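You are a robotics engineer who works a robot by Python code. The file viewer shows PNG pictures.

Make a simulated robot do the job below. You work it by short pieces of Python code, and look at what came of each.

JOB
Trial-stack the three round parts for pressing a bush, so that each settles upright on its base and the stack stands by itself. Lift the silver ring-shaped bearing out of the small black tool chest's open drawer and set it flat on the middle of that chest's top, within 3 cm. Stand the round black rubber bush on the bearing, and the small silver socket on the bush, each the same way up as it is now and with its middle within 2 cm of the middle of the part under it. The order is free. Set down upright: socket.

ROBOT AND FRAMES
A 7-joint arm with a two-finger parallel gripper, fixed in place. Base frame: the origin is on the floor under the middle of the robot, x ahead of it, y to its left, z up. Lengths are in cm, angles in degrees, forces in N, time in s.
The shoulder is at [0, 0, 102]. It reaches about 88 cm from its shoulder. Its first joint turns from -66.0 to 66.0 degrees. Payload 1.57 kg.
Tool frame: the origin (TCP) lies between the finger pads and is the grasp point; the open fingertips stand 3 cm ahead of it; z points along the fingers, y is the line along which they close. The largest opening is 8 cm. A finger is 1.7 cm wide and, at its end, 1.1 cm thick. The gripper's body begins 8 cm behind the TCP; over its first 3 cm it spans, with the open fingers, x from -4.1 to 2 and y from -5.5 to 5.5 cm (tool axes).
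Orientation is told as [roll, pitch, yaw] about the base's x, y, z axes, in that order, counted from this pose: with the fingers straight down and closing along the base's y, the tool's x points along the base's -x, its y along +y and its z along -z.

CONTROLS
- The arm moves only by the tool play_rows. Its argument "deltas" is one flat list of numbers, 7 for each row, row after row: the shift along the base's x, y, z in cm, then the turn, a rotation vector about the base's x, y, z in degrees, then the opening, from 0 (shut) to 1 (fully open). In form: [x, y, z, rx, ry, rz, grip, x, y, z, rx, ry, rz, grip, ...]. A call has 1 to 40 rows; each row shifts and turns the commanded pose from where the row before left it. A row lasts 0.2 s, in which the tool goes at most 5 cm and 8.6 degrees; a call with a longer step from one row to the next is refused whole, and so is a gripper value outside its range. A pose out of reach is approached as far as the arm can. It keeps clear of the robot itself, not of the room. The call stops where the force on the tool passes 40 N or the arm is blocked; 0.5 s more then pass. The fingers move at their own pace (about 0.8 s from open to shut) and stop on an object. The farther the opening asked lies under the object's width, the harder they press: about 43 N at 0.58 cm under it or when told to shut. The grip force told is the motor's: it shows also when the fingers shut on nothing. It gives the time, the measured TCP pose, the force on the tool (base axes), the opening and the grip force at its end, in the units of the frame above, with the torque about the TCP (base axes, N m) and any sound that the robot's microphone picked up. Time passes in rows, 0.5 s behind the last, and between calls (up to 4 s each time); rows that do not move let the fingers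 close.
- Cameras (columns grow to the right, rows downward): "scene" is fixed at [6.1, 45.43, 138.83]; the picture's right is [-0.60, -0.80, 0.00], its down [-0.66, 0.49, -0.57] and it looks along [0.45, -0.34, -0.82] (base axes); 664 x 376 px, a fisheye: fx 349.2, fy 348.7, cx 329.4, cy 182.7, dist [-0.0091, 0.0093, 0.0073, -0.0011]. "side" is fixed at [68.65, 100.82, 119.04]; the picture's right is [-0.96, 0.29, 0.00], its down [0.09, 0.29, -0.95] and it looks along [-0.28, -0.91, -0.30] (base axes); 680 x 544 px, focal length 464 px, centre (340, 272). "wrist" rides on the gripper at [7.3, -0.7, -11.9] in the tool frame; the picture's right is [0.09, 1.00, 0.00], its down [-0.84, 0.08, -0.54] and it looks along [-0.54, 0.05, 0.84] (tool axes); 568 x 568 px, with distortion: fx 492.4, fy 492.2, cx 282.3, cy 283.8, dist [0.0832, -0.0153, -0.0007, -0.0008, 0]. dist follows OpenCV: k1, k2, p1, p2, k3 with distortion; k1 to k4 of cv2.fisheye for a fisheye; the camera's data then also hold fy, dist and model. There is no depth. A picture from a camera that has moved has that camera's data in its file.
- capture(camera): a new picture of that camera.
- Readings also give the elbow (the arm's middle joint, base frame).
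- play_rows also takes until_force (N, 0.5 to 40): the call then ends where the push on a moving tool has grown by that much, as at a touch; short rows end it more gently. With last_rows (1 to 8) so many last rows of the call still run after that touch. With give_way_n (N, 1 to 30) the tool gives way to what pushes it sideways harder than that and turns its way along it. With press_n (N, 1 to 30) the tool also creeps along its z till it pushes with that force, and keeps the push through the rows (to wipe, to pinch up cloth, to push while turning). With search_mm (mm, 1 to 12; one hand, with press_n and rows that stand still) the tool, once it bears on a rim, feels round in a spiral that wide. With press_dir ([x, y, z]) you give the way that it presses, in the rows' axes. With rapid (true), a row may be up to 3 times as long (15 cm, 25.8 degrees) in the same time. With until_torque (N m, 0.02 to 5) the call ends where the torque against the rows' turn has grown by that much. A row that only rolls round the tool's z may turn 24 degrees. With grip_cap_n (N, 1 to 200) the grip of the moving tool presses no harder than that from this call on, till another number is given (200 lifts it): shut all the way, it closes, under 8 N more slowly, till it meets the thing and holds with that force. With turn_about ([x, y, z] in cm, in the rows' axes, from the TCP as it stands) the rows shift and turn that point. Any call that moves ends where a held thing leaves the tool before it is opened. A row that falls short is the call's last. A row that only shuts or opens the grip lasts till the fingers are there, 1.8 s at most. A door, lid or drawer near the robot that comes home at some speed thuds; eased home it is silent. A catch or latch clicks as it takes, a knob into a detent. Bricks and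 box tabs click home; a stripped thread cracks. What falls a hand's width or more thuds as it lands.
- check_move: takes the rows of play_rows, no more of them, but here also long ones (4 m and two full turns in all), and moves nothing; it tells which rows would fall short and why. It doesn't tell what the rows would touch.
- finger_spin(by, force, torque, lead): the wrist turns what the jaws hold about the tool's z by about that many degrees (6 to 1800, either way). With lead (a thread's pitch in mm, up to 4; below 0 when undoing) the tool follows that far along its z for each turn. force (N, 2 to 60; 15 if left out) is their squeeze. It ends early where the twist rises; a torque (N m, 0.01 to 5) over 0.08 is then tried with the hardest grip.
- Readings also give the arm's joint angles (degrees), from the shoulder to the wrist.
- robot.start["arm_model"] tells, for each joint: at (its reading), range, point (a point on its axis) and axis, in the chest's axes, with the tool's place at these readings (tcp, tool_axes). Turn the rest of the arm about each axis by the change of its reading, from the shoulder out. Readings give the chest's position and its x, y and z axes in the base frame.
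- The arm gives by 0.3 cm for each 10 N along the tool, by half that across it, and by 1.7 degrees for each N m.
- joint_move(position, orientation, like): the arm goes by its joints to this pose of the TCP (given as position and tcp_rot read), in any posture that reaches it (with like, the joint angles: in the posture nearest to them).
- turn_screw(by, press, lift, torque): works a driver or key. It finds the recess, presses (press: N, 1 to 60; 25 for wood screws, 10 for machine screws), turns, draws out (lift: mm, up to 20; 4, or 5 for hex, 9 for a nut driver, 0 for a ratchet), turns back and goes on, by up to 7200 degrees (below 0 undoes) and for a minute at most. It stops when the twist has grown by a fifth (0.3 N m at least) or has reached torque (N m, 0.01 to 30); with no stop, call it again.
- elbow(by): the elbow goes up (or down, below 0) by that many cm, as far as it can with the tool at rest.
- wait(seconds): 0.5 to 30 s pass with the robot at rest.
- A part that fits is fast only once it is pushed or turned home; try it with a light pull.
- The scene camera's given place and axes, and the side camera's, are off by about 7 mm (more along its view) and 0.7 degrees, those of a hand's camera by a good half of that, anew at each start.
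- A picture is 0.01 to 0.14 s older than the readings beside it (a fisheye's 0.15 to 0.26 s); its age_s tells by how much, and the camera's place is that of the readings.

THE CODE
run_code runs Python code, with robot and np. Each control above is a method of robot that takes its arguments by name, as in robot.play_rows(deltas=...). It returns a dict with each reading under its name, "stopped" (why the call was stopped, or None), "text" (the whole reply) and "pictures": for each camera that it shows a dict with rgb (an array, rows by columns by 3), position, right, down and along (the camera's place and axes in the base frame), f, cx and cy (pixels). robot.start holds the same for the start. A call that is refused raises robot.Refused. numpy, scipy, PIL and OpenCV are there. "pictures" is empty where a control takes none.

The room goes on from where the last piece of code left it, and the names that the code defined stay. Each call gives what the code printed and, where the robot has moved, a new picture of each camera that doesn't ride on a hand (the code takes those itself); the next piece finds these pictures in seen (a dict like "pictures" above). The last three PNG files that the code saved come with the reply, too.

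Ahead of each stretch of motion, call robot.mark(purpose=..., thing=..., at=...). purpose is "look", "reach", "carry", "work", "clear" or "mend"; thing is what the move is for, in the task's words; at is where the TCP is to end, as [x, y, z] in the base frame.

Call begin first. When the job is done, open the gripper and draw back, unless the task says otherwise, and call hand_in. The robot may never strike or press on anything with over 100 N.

Request:
begin()

```text
The code runs in /workdir/runs/start0.
t: 0.0
position: [25.59, 29.26, 118.4]
tcp_rot: [0.1, 0.1, 0.0]
ft_force: [0.2, -0.6, 0.2]
moment: [0.0, 0.0, -0.03]
grip_width: 7.98
finger_force: 0.1
joint angles: [-48.8, 10.2, 1.3, 78.6, 0.0, 89.9, 48.8]
elbow: [6.44, 7.61, 137.56]
chest position: [0.03, -0.09, 102.02]
chest axes: [[1.0, 0.0002, 0.0], [-0.0002, 1.0, 0.0], [0.0, 0.0, 1.0]]
at 0 s; pictures: scene, side
```

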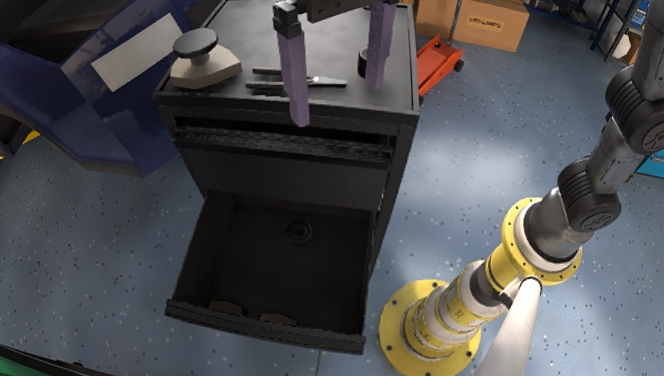

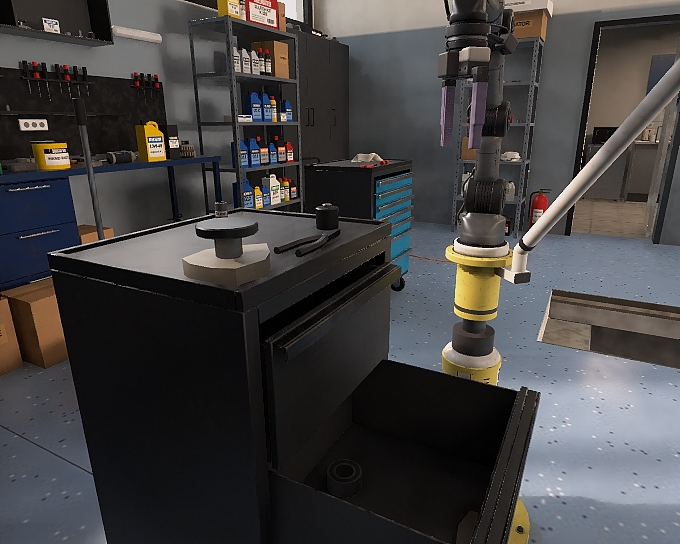

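```python
import cv2, os
from PIL import Image
print(robot.start.keys())
print(robot.start['arm_model'])
P0=robot.start['pictures']
for k,v in P0.items():
    print(k,{a:b for a,b in v.items() if a!='rgb'})
w=robot.capture(camera='wrist')
W0=w['pictures']['wrist']
print({a:b for a,b in W0.items() if a!='rgb'})
def save(rgb,name,s=2,box=None,gam=1.0):
    im=np.asarray(rgb)
    if box: im=im[box[1]:box[3],box[0]:box[2]]
    im=(255*(im/255.)**gam).astype(np.uint8)
    im=cv2.resize(im,None,fx=s,fy=s,interpolation=cv2.INTER_CUBIC)
    Image.fromarray(im).save(name)
save(P0['scene']['rgb'],'a.png',2,gam=0.6)
save(P0['side']['rgb'],'b.png',2,gam=0.6)
save(W0['rgb'],'c.png',1.5,gam=0.7)
```

```text
dict_keys(['stopped', 'text', 't', 'position', 'tcp_rot', 'ft_force', 'moment', 'grip_width', 'finger_force', 'joint angles', 'elbow', 'chest position', 'chest axes', 'pictures', 'arm_model'])
{'at': [-48.84, 10.2, 1.29, 78.6, -0.01, 89.91, 48.84], 'range': [[-64.0, 64.0], [-84.0, 118.0], [-26.0, 95.0], [2.0, 147.0], [-164.0, 164.0], [-115.0, 115.0], [-172.0, 172.0]], 'point': [[0.0, 0.0, -11.8], [0.0, 0.0, 0.0], [2.15, 2.46, 18.19], [6.42, 7.35, 35.73], [12.54, 14.35, 38.58], [25.54, 29.22, 38.55], [25.54, 29.22, 31.95]], 'axis': [[0.0, 0.0, -1.0], [-0.7529, 0.6581, 0.0], [-0.7529, 0.6581, 0.0], [-0.7529, 0.6581, 0.0], [0.6581, 0.7529, -0.0016], [-0.7529, 0.6581, -0.0001], [0.0001, -0.0001, -1.0]], 'slides': [False, False, False, False, False, False, False], 'tcp': [25.54, 29.22, 16.45], 'tool_axes': [[-1.0, -0.0002, -0.0001], [-0.0002, 1.0, -0.0001], [0.0001, -0.0001, -1.0]]}
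scene {'position': array([  6.1 ,  45.43, 138.83]), 'right': array([-0.5995, -0.8004,  0.    ]), 'down': array([-0.659 ,  0.4936, -0.5675]), 'along': array([ 0.4542, -0.3402, -0.8234]), 'f': 349.2, 'cx': 329.4, 'cy': 182.7, 'fy': 348.7, 'dist': array([-0.0091,  0.0093,  0.0073, -0.0011]), 'model': 'fisheye', 'age_s': 0.243}
wrist {'position': array([ 18.23,  28.5 , 130.32]), 'right': array([-0.0923,  0.9957, -0.0022]), 'down': array([0.8357, 0.0787, 0.5435]), 'along': array([ 0.5413,  0.0484, -0.8394]), 'f': 492.4, 'cx': 282.3, 'cy': 283.8, 'fy': 492.2, 'dist': array([ 0.0832, -0.0153, -0.0007, -0.0008,  0.    ]), 'model': 'radial', 'age_s': 0.03}
side {'position': array([ 68.65, 100.82, 119.04]), 'right': array([-0.9567,  0.2912,  0.    ]), 'down': array([ 0.0873,  0.2867, -0.954 ]), 'along': array([-0.2778, -0.9127, -0.2997]), 'f': 463.5, 'cx': 340.0, 'cy': 272.0, 'age_s': 0.093}
{'position': array([ 18.23,  28.5 , 130.32]), 'right': array([-0.0923,  0.9957, -0.0022]), 'down': array([0.8357, 0.0787, 0.5435]), 'along': array([ 0.5413,  0.0484, -0.8394]), 'f': 492.4, 'cx': 282.3, 'cy': 283.8, 'fy': 492.2, 'dist': array([ 0.0832, -0.0153, -0.0007, -0.0008,  0.    ]), 'model': 'radial', 'age_s': 0.03}
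at 0 s; pictures: a.png, b.png, c.png
```

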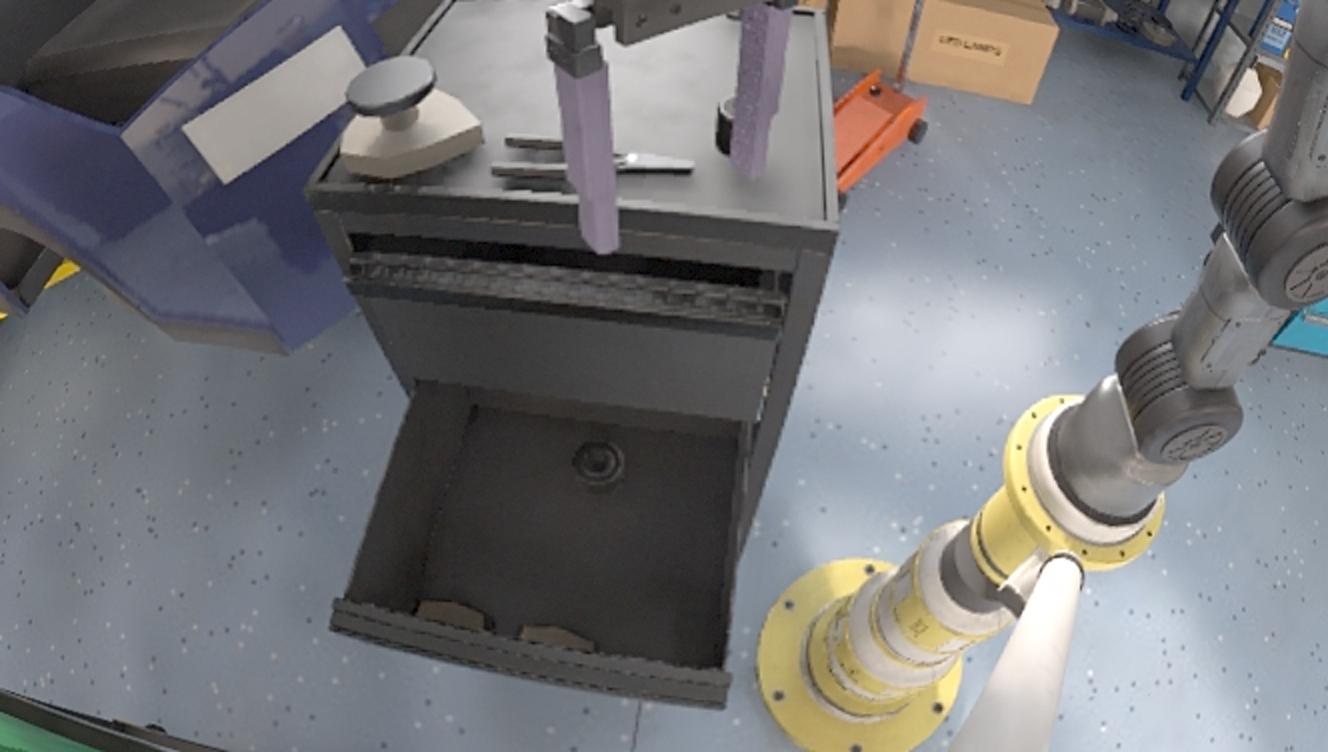

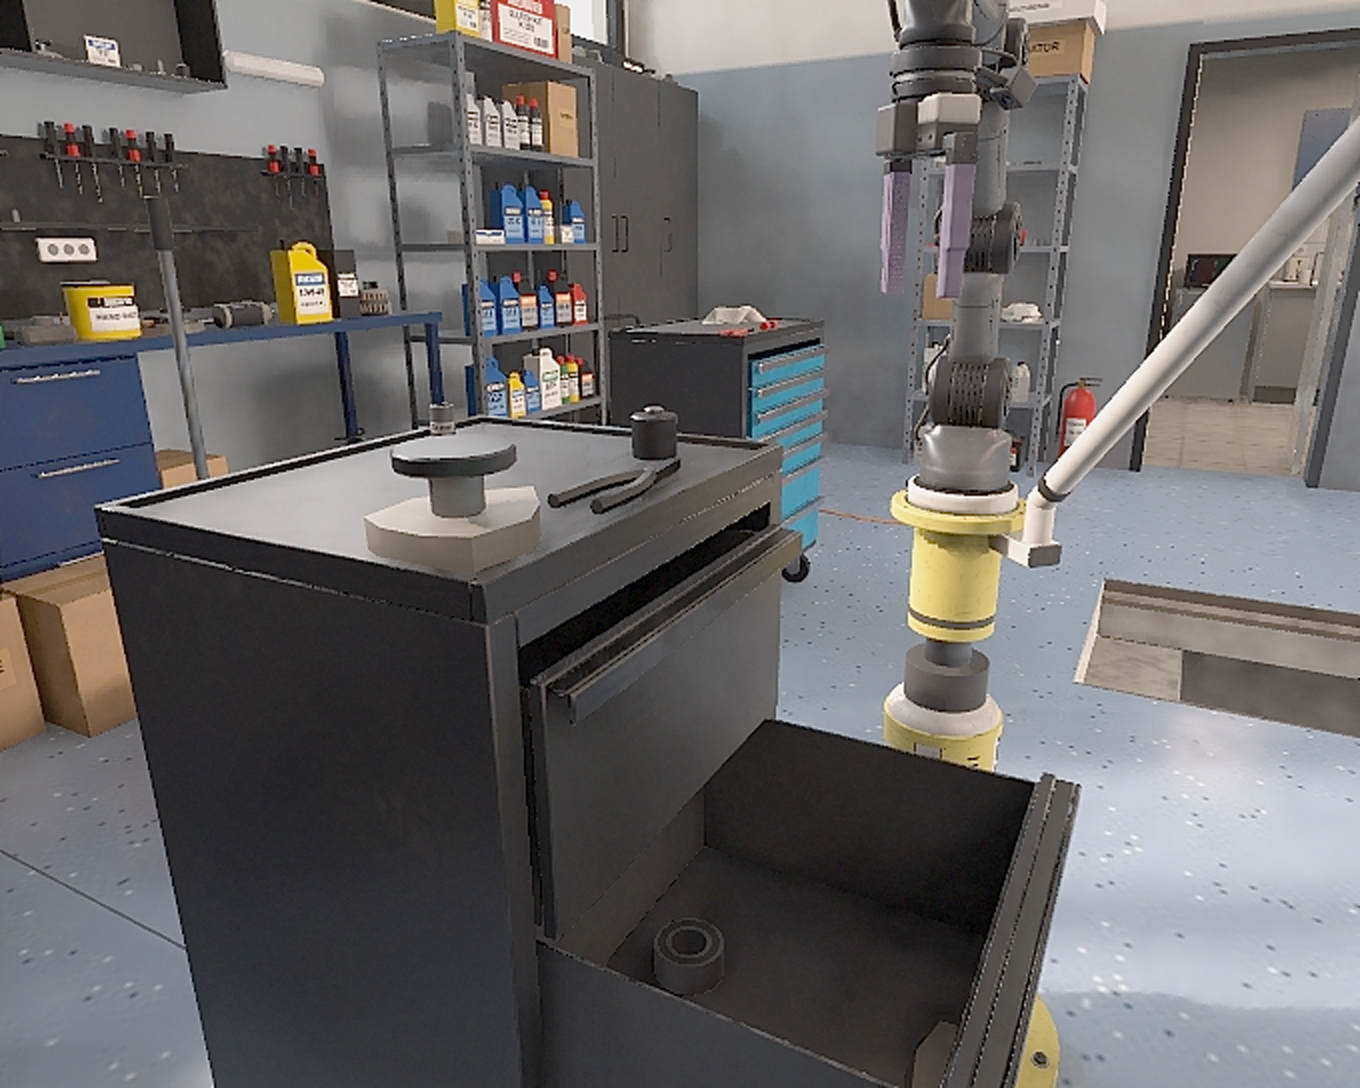

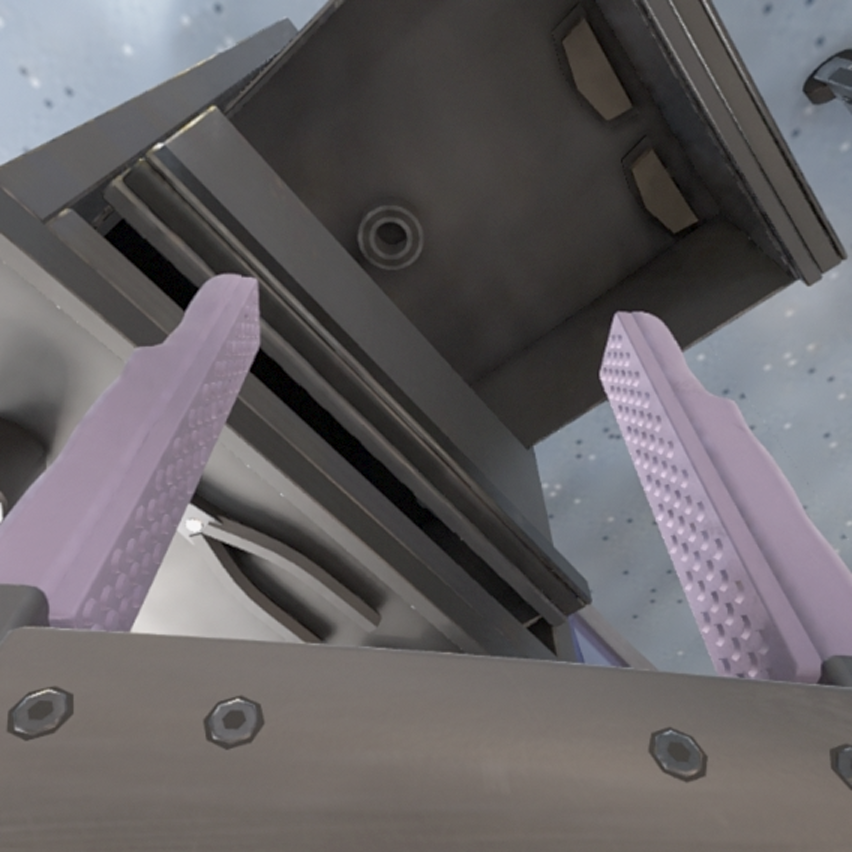

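```python
def ray(c,u,v):
    K=np.array([[c['f'],0,c['cx']],[0,c.get('fy',c['f']),c['cy']],[0,0,1.]])
    p=np.array([[[u,v]]],float)
    m=c.get('model')
    if m=='fisheye': q=cv2.fisheye.undistortPoints(p,K,np.array(c['dist'],float))[0,0]
    elif m=='radial': q=cv2.undistortPoints(p,K,np.array(c['dist'],float))[0,0]
    else: q=np.array([(u-c['cx'])/c['f'],(v-c['cy'])/c['f']])
    d=q[0]*np.array(c['right'])+q[1]*np.array(c['down'])+np.array(c['along'])
    return np.array(c['position'],float),d/np.linalg.norm(d)
def proj(c,X):
    X=np.atleast_2d(np.array(X,float))-np.array(c['position'])
    Y=np.stack([X@np.array(c['right']),X@np.array(c['down']),X@np.array(c['along'])],1)
    K=np.array([[c['f'],0,c['cx']],[0,c.get('fy',c['f']),c['cy']],[0,0,1.]])
    m=c.get('model')
    if m=='fisheye': q=cv2.fisheye.projectPoints(Y[:,None,:],np.zeros(3),np.zeros(3),K,np.array(c['dist'],float))[0]
    else: q=cv2.projectPoints(Y,np.zeros(3),np.zeros(3),K,np.array(c['dist'],float) if m=='radial' else np.zeros(5))[0]
    return q.reshape(-1,2)
def tri(*obs):
    A=np.zeros((3,3));b=np.zeros(3);R=[]
    for c,u,v in obs:
        o,d=ray(c,u,v);M=np.eye(3)-np.outer(d,d);A+=M;b+=M@o;R.append((o,M))
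    X=np.linalg.solve(A,b)
    return X.round(2),[round(float(np.linalg.norm(M@(X-o))),2) for o,M in R]
def onz(c,u,v,z):
    o,d=ray(c,u,v);return (o+d*(z-o[2])/d[2]).round(2)
def crop(c,name,box,s,gam=0.6,step=10):
    im=np.asarray(c['rgb'])[box[1]:box[3],box[0]:box[2]]
    im=(255*(im/255.)**gam).astype(np.uint8)
    im=cv2.resize(im,None,fx=s,fy=s,interpolation=cv2.INTER_CUBIC).copy()
    for u in range((box[0]//step+1)*step,box[2],step):
        x=int((u-box[0]+.5)*s);cv2.line(im,(x,0),(x,8),(255,255,0),1);cv2.putText(im,str(u),(x-12,20),0,0.35,(255,255,0),1)
    for v in range((box[1]//step+1)*step,box[3],step):
        y=int((v-box[1]+.5)*s);cv2.line(im,(0,y),(8,y),(255,255,0),1);cv2.putText(im,str(v),(10,y+4),0,0.35,(255,255,0),1)
    Image.fromarray(im).save(name)
SC,SI=P0['scene'],P0['side']
print('bearing top',tri((SC,299,230),(SI,344,469.5),(W0,260,158)))
crop(SI,'a.png',(190,185,410,300),6,0.8)
crop(SC,'b.png',(140,0,440,180),4,0.7,20)
crop(SI,'c.png',(250,340,550,544),4,0.5,20)
```

```text
bearing top (array([45.22, 26.76, 52.91]), [0.79, 0.2, 0.72])
at 0 s; pictures: a.png, b.png, c.png
```

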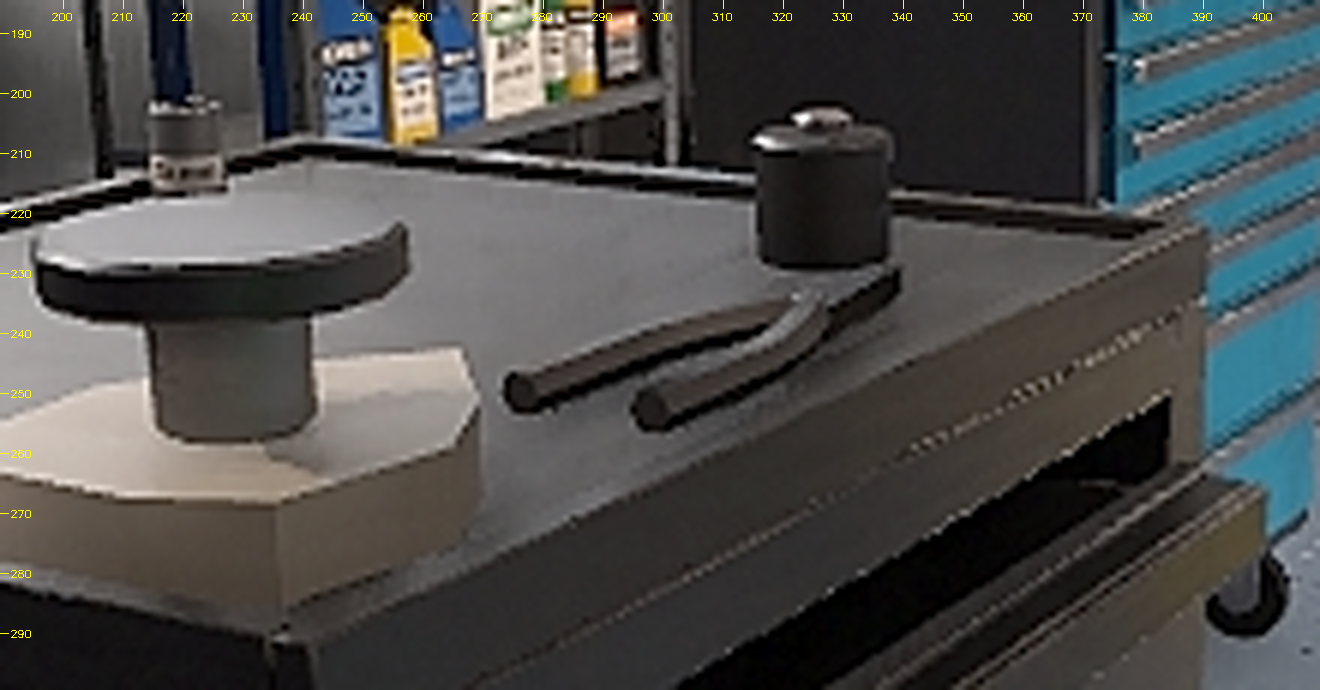

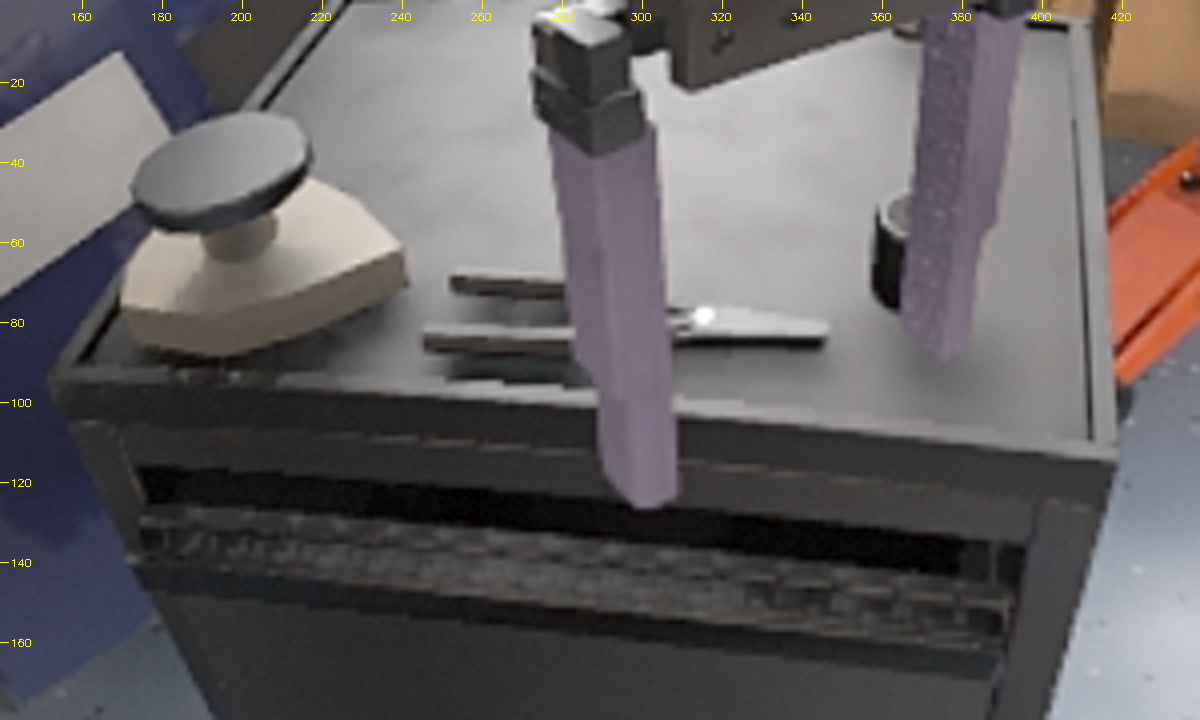

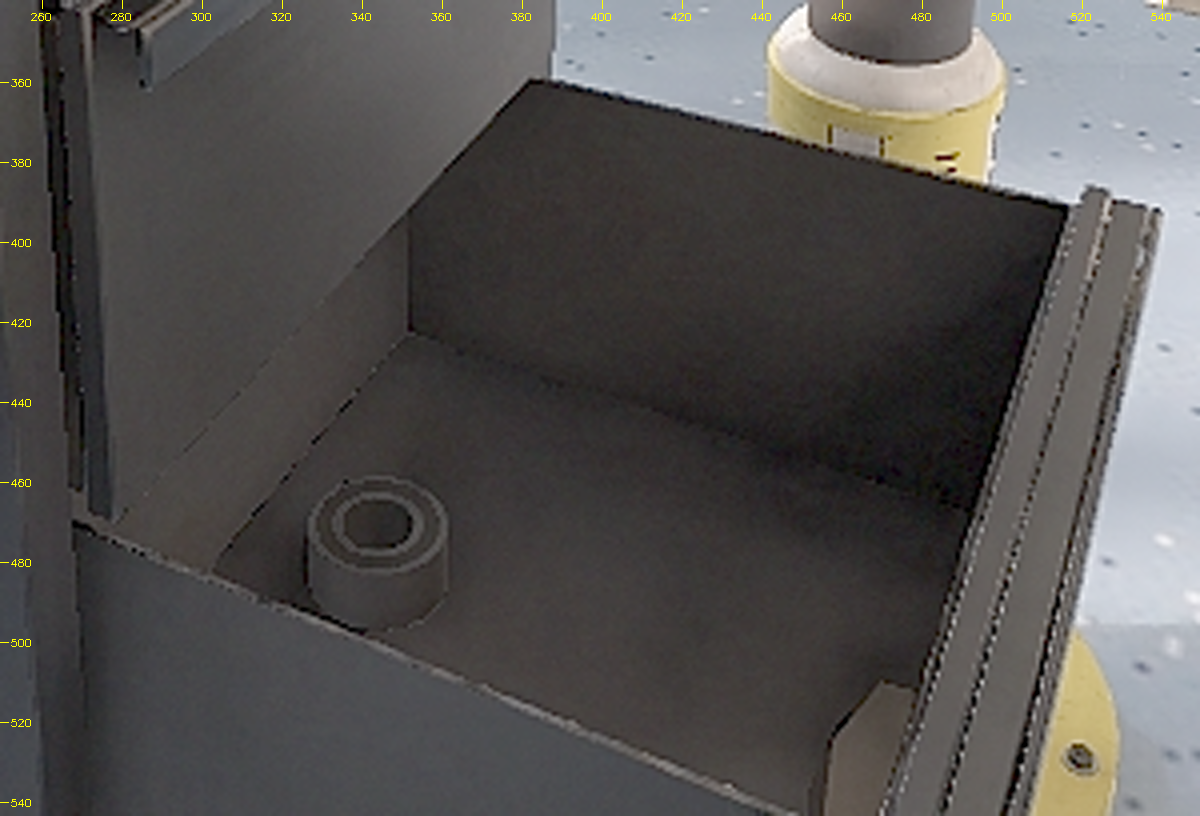

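```python
print('FL',tri((SC,152.5,94),(SI,238,292)))
print('FR',tri((SC,418.5,113),(SI,390,222.5)))
print('BR',tri((SC,411,4),(SI,240.5,207.5)))
print('plier tip',tri((SC,346.5,82),(SI,339,229)))
print('plier h1',tri((SC,246,84),(SI,298,252.5)))
print('plier h2',tri((SC,252.5,70),(SI,276,249.5)))
crop(SC,'a.png',(150,170,400,376),5,0.45,20)
crop(W0,'b.png',(0,0,300,260),4,0.7,20)
crop(W0,'c.png',(280,0,568,460),3,0.7,20)
```

```text
FL (array([65.  , 43.97, 99.1 ]), [0.17, 0.17])
FR (array([29.79,  9.38, 99.51]), [0.38, 0.38])
BR (array([ 58.8 , -19.75,  99.61]), [0.43, 0.43])
plier tip (array([42.69, 14.27, 99.83]), [0.28, 0.28])
plier h1 (array([53.93, 28.35, 99.44]), [0.21, 0.21])
plier h2 (array([57.04, 25.37, 99.42]), [0.17, 0.17])
at 0 s; pictures: a.png, b.png, c.png
```

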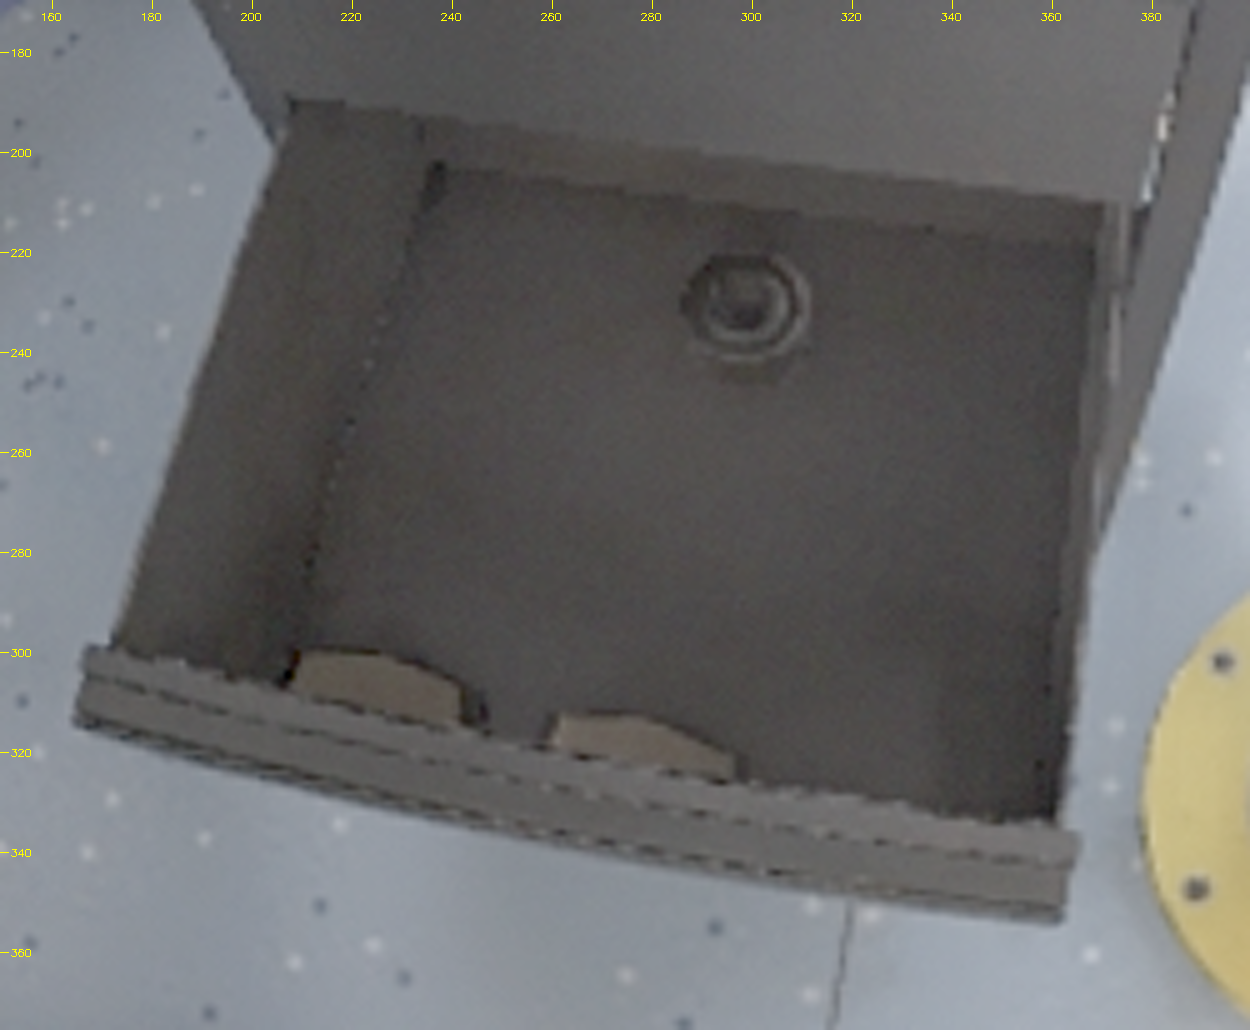

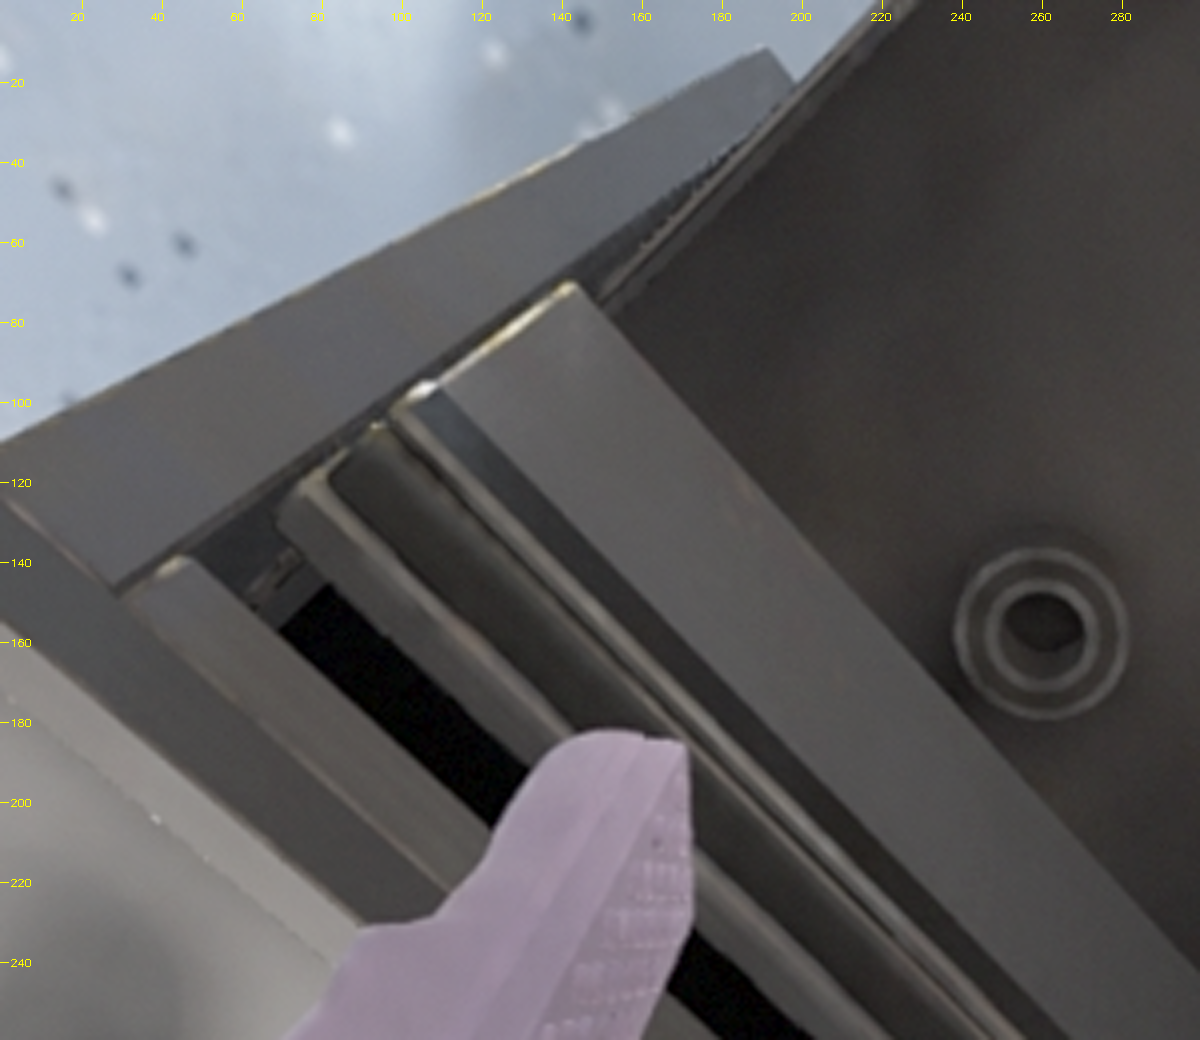

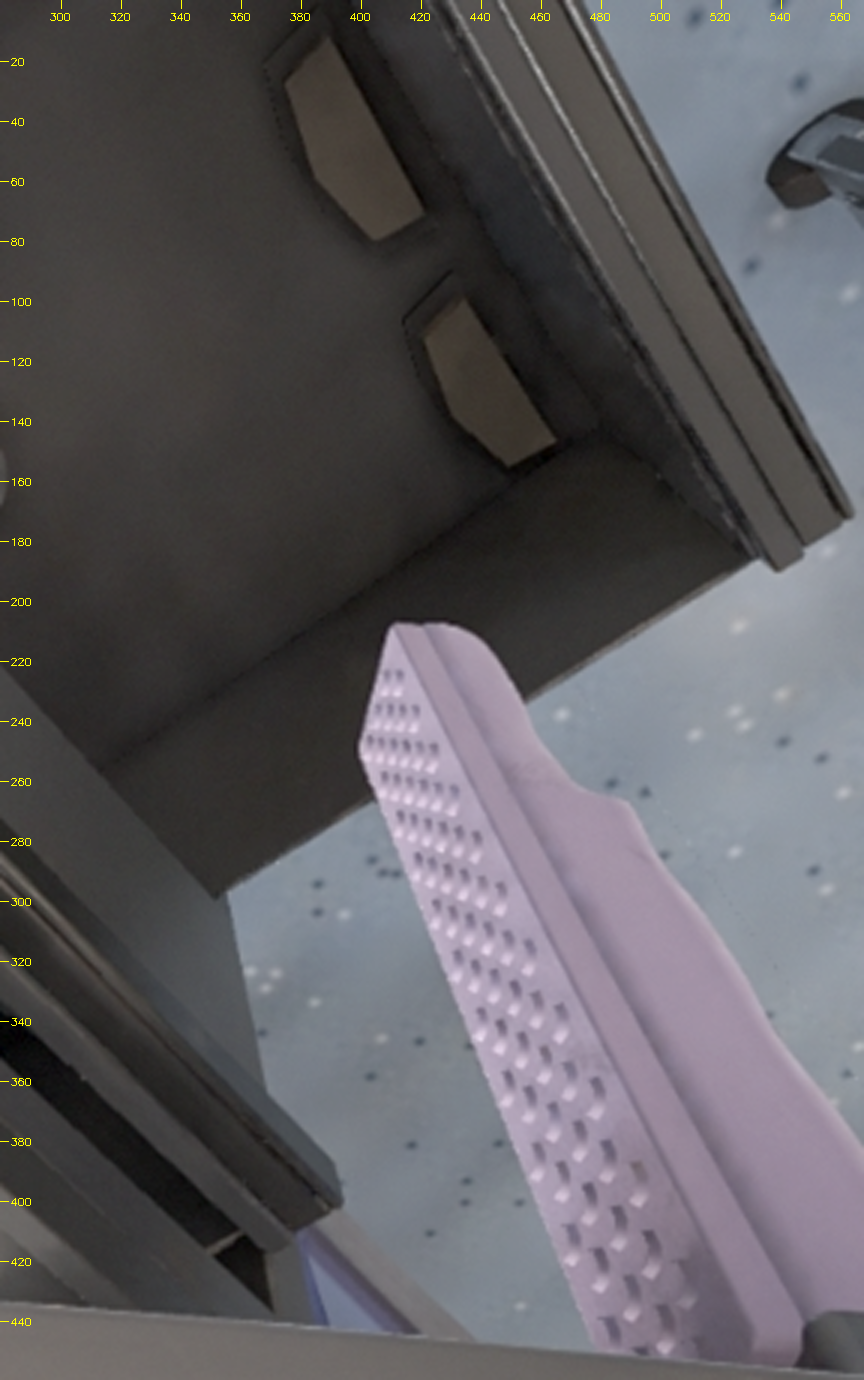

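```python
O=np.array([29.79,9.38,0]);U=np.array([65-29.79,43.97-9.38,0]);U/=np.linalg.norm(U);N=np.array([-U[1],U[0],0])
def cf(X): X=np.array(X)-O;return np.array([X@U,X@N,X[2]]).round(2)
def T(name,*o):
    X,e=tri(*o);print(name,X,e,cf(X));return X
T('bearing',(SC,299,230.3),(SI,344,470.2),(W0,260,157.8))
T('bearing SC SI',(SC,299,230.3),(SI,344,470.2))
T('bearing W SI',(SI,344,470.2),(W0,260,157.8))
T('upper front bottom L',(SC,207,189),(SI,277,469),(W0,355,297))
T('upper front bottom R',(SC,378,211),(SI,387,358),(W0,142,70))
T('handle R',(SC,390,158),(SI,400,266),(W0,103,97))
T('handle L',(SC,172,140),(SI,285,348),(W0,394,400))
T('drawer handle R',(SC,362,354),(SI,540,392))
T('drawer handle L',(SC,164,314),(W0,564,172))
T('drawer front inner R',(SC,366,336),(SI,522,386))
T('drawer front inner L',(SC,167,299),(W0,539,190))
T('drawer floor back R',(SC,367,219),(SI,352,422))
crop(SI,'a.png',(230,250,420,380),6,0.5,10)
crop(SI,'b.png',(410,0,540,160),6,0.7,10)
crop(SI,'c.png',(30,190,250,320),6,0.7,10)
```

```text
bearing [45.23 26.76 52.74] [0.78, 0.19, 0.7] [23.19  1.58 52.74]
bearing SC SI [45.52 26.42 52.62] [0.43, 0.43] [23.16  1.13 52.62]
bearing W SI [45.03 27.02 52.49] [0.33, 0.33] [23.23  1.9  52.49]
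upper front bottom L [60.33 42.66 69.34] [0.77, 0.6, 1.33] [45.11  2.34 69.34]
upper front bottom R [30.85 13.05 68.97] [0.83, 0.3, 0.59] [ 3.33  1.88 68.97]
handle R [29.13 15.17 91.32] [1.14, 0.39, 1.17] [ 3.59  4.59 91.32]
handle L [59.13 44.66 90.55] [0.56, 0.17, 0.69] [45.65  4.61 90.55]
drawer handle R [ 8.28 36.02 69.52] [0.27, 0.27] [ 3.32 34.08 69.52]
drawer handle L [37.29 64.8  71.04] [0.23, 0.23] [44.19 34.28 71.04]
drawer front inner R [10.55 33.28 69.75] [0.42, 0.42] [ 3.02 30.53 69.75]
drawer front inner L [39.69 62.56 71.39] [0.27, 0.27] [44.33 31.   71.39]
drawer floor back R [37.81  8.15 50.12] [0.53, 0.53] [ 4.86 -6.5  50.12]
at 0 s; pictures: a.png, b.png, c.png
```

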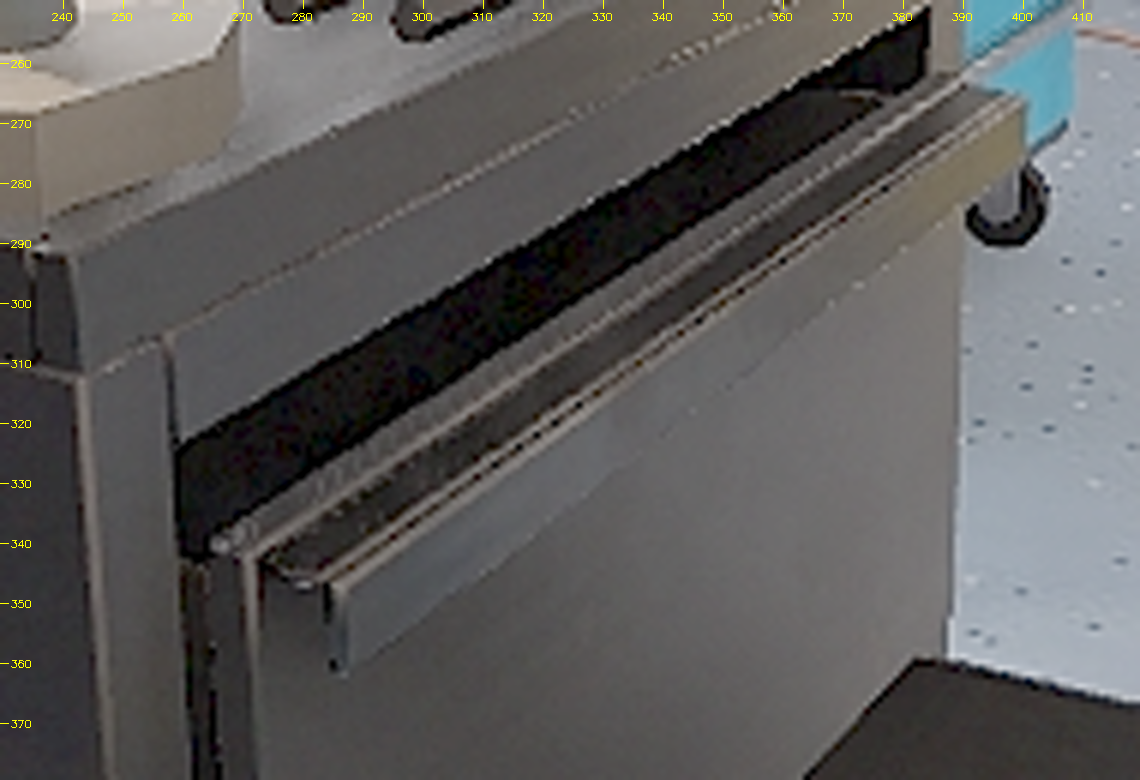

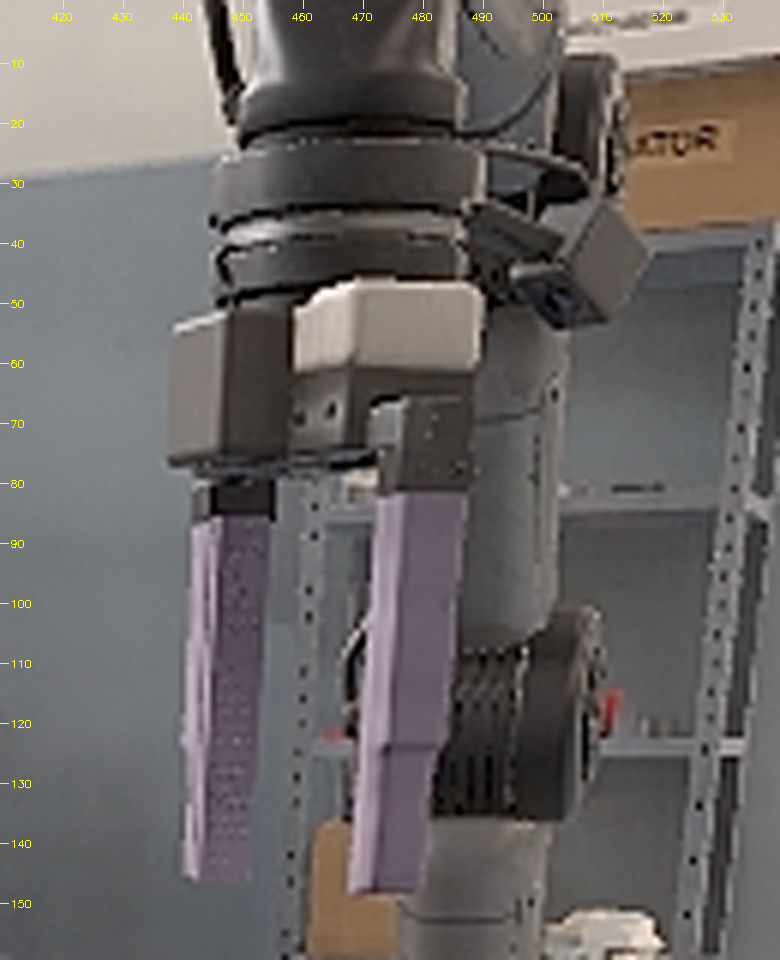

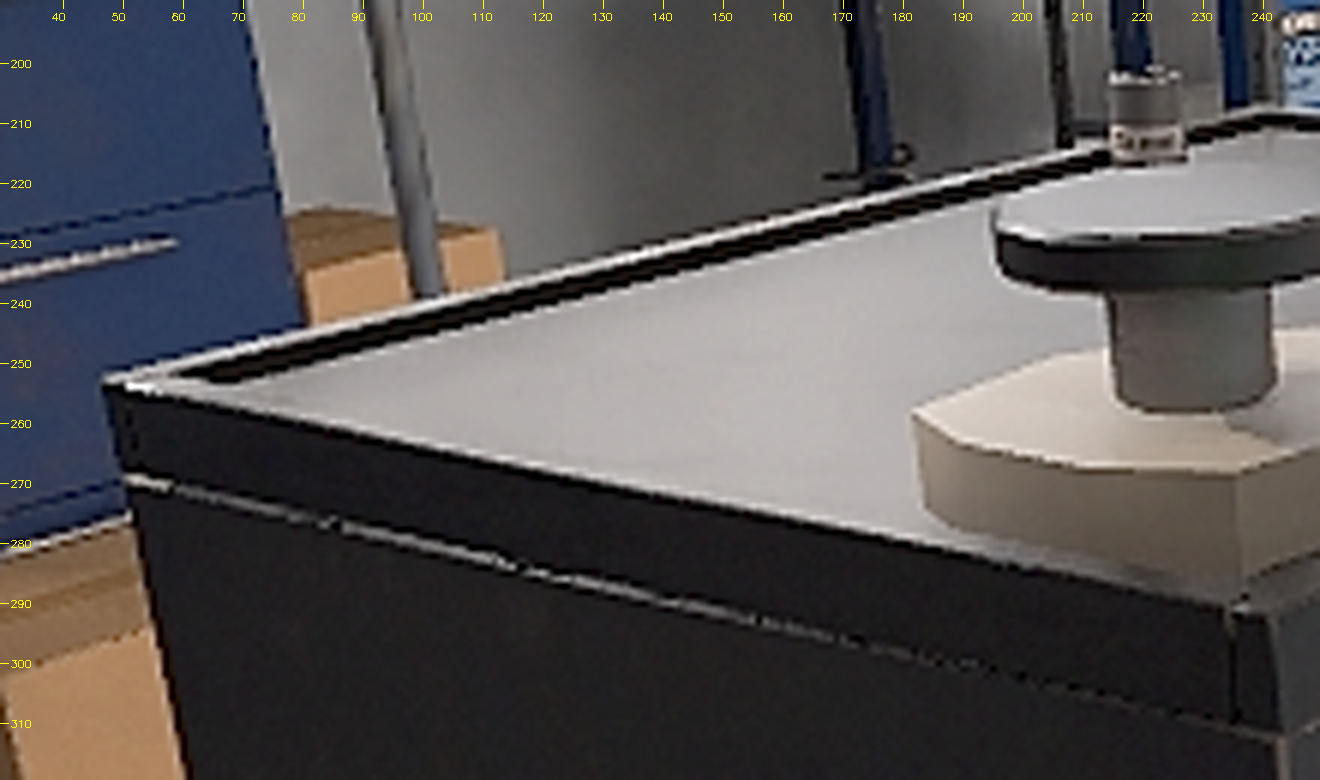

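```python
from scipy.spatial.transform import Rotation as Ro, Slerp
from scipy.interpolate import PchipInterpolator, CubicSpline
from scipy.optimize import least_squares
R0=np.diag([-1.,1,-1])
def Rm(rpy): return Ro.from_euler('xyz',rpy,degrees=True)
def axes(rpy): return Rm(rpy).as_matrix()@R0
def bf(u,n,z): return O+u*U+n*N+np.array([0,0,z])
last=robot.start
def plan(way,p0=None,r0=None,g0=None,v=3.5,w=6.5,nmin=3):
    """way: list of (pos,rpy,grip); smooth path, eased at both ends"""
    p0=np.array(last['position'] if p0 is None else p0,float); r0=np.array(last['tcp_rot'] if r0 is None else r0,float)
    g0=way[0][2] if g0 is None else g0
    Q=np.array([np.r_[p0,r0,g0]]+[np.r_[p,r,g] for p,r,g in way])
    d=[max(np.linalg.norm(b[:3]-a[:3])/v,np.degrees((Rm(b[3:6])*Rm(a[3:6]).inv()).magnitude())/w,1e-3) for a,b in zip(Q[:-1],Q[1:])]
    s=np.r_[0,np.cumsum(d)];f=PchipInterpolator(s,Q)
    n=max(nmin,int(np.ceil(s[-1]))+2)
    while True:
        wt=np.minimum(1,np.minimum(np.arange(n)+.7,np.arange(n)[::-1]+.5)/2.5)
        q=f(np.r_[0,np.cumsum(wt)]/wt.sum()*s[-1])
        rows=np.array([np.r_[b[:3]-a[:3],(Rm(b[3:6])*Rm(a[3:6]).inv()).as_rotvec(degrees=True),np.clip(b[6],0,1)] for a,b in zip(q[:-1],q[1:])])
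        if np.linalg.norm(rows[:,:3],axis=1).max()<min(4.9,v*1.25) and np.linalg.norm(rows[:,3:6],axis=1).max()<8.4: break
        n+=1
    return rows,q
def play(rows,**k):
    global last
    last=robot.play_rows(deltas=[float(x) for x in np.array(rows).ravel()],**k)
    print(last['text']);return last
def chk(rows): print(robot.check_move(deltas=[float(x) for x in np.array(rows).ravel()])['text'])
WV=[(W0,np.array(robot.start['position']),np.array(robot.start['tcp_rot']))]
def wcap():
    c=robot.capture(camera='wrist')['pictures']['wrist'];WV.append((c,np.array(last['position']),np.array(last['tcp_rot'])));return c
print(proj(SI,W0['position']))
BL=onz(SI,47,253,99.4);print('BL',BL,cf(BL))
print('bush',onz(SI,327,226.5,98.8),'socket',onz(SI,221,215.5,98.8))
RB=[0,-30,-45.5];print(axes(RB))
pre=bf(23.2,2.5,52.4)-axes(RB)[:,2]*13
rows,q=plan([(bf(19,14,88),[0,-20,-32],1),(pre,RB,1)])
print(pre,len(rows))
for x in q: print(cf(x[:3]),cf(x[:3]-22.1*axes(x[3:6])[:,2]),cf(x[:3]+axes(x[3:6])@[10,0,-13.3]))
chk(rows)
r2,_=plan([(bf(23.2,2.5,52.4),RB,1)],p0=pre,r0=RB)
chk(np.r_[rows,r2])
```

```text
[[504.37728327  54.88295639]]
BL [93.02 17.27 99.4 ] [ 50.64 -38.68  99.4 ]
bush [43.16  7.6  98.8 ] socket [ 63.93 -12.01  98.8 ]
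[[-0.60700523  0.71325045  0.35045463]
 [ 0.61769301  0.70090926 -0.35662522]
 [-0.5         0.         -0.8660254 ]]
[40.03203529 32.05804602 63.65833025] 19
[ 10.94  17.12 118.4 ] [ 10.94  17.07 140.5 ] [  3.8   24.1  131.72]
[ 11.22  17.08 117.49] [ 11.03  17.23 139.59] [  4.12  24.33 130.68]
[ 11.92  16.97 115.28] [ 11.29  17.63 137.36] [  4.93  24.86 128.15]
[ 12.92  16.79 112.02] [ 11.76  18.25 134.04] [  6.18  25.59 124.43]
[ 13.89  16.56 108.76] [ 12.34  18.88 130.69] [  7.49  26.24 120.7 ]
[ 14.82  16.3  105.51] [ 13.    19.47 127.3 ] [  8.84  26.78 116.97]
[ 15.71  16.   102.25] [ 13.73  20.02 123.89] [ 10.2   27.21 113.24]
[16.56 15.64 98.99] [ 14.51  20.5  120.45] [ 11.55  27.51 109.52]
[17.36 15.23 95.72] [ 15.32  20.89 116.99] [ 12.87  27.69 105.8 ]
[18.1  14.76 92.46] [ 16.14  21.17 113.52] [ 14.14  27.73 102.1 ]
[18.77 14.22 89.19] [ 16.95  21.32 110.04] [15.33 27.63 98.42]
[19.39 13.61 85.92] [ 17.74  21.37 106.55] [16.45 27.41 94.75]
[20.01 13.   82.65] [ 18.56  21.37 103.06] [17.56 27.14 91.09]
[20.61 12.38 79.38] [19.4  21.32 99.56] [18.66 26.8  87.44]
[21.2  11.73 76.11] [20.25 21.2  96.06] [19.72 26.41 83.81]
[21.77 11.07 72.84] [21.08 21.01 92.56] [20.74 25.95 80.19]
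[22.31 10.36 69.56] [21.89 20.75 89.06] [21.69 25.43 76.6 ]
[22.82  9.62 66.28] [22.64 20.4  85.58] [22.57 24.84 73.02]
[23.11  9.16 64.31] [23.06 20.14 83.49] [23.04 24.45 70.89]
[23.2   9.   63.66] [23.2  20.05 82.8 ] [23.2  24.31 70.18]
every row is in reach
every row is in reach
at 0 s; pictures: scene, side
```

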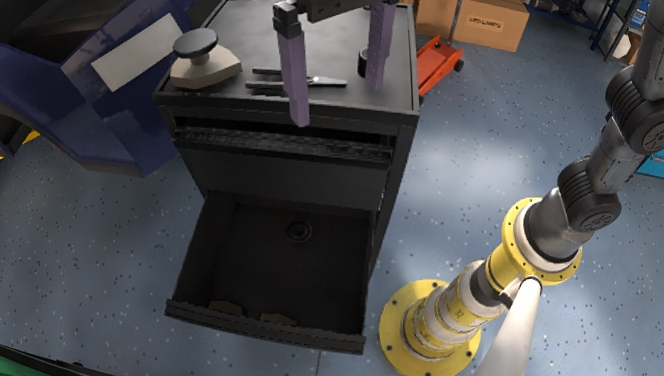

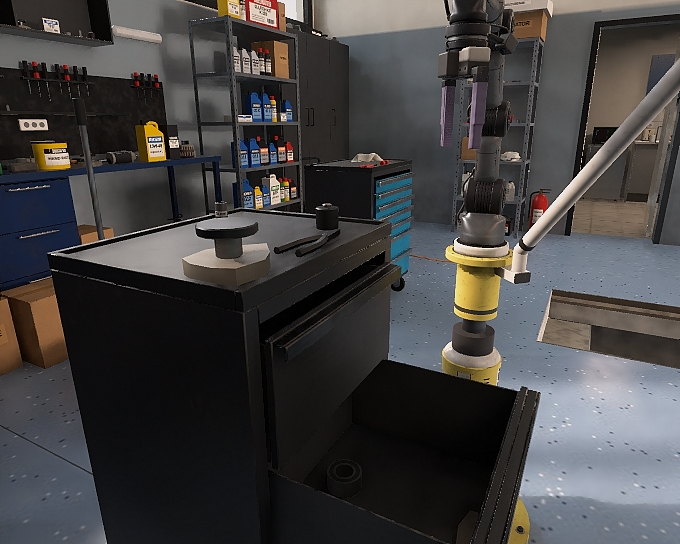

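```python
robot.mark(purpose='reach',thing='silver ring-shaped bearing',at=[float(x) for x in bf(23.2,2.5,52.4)])
play(rows)
W1=wcap();crop(W1,'a.png',(0,0,568,568),2,0.6,20)
```

```text
t: 4.2
position: [40.0, 32.23, 63.34]
tcp_rot: [-0.2, -30.0, -45.2]
ft_force: [0.2, -0.5, -0.3]
moment: [-0.01, 0.03, 0.0]
grip_width: 7.98
finger_force: 0.2
joint angles: [-51.1, 63.3, 29.5, 58.0, -46.3, 43.2, 134.7]
elbow: [21.89, 27.54, 106.46]
joints allow a turn about the tool's z of: [40.0, -310.0]
chest position: [0.03, -0.09, 102.02]
chest axes: [[1.0, 0.0, 0.0], [0.0, 1.0, 0.0], [0.0, 0.0, 1.0]]
at 4 s; pictures: scene, side, a.png
```

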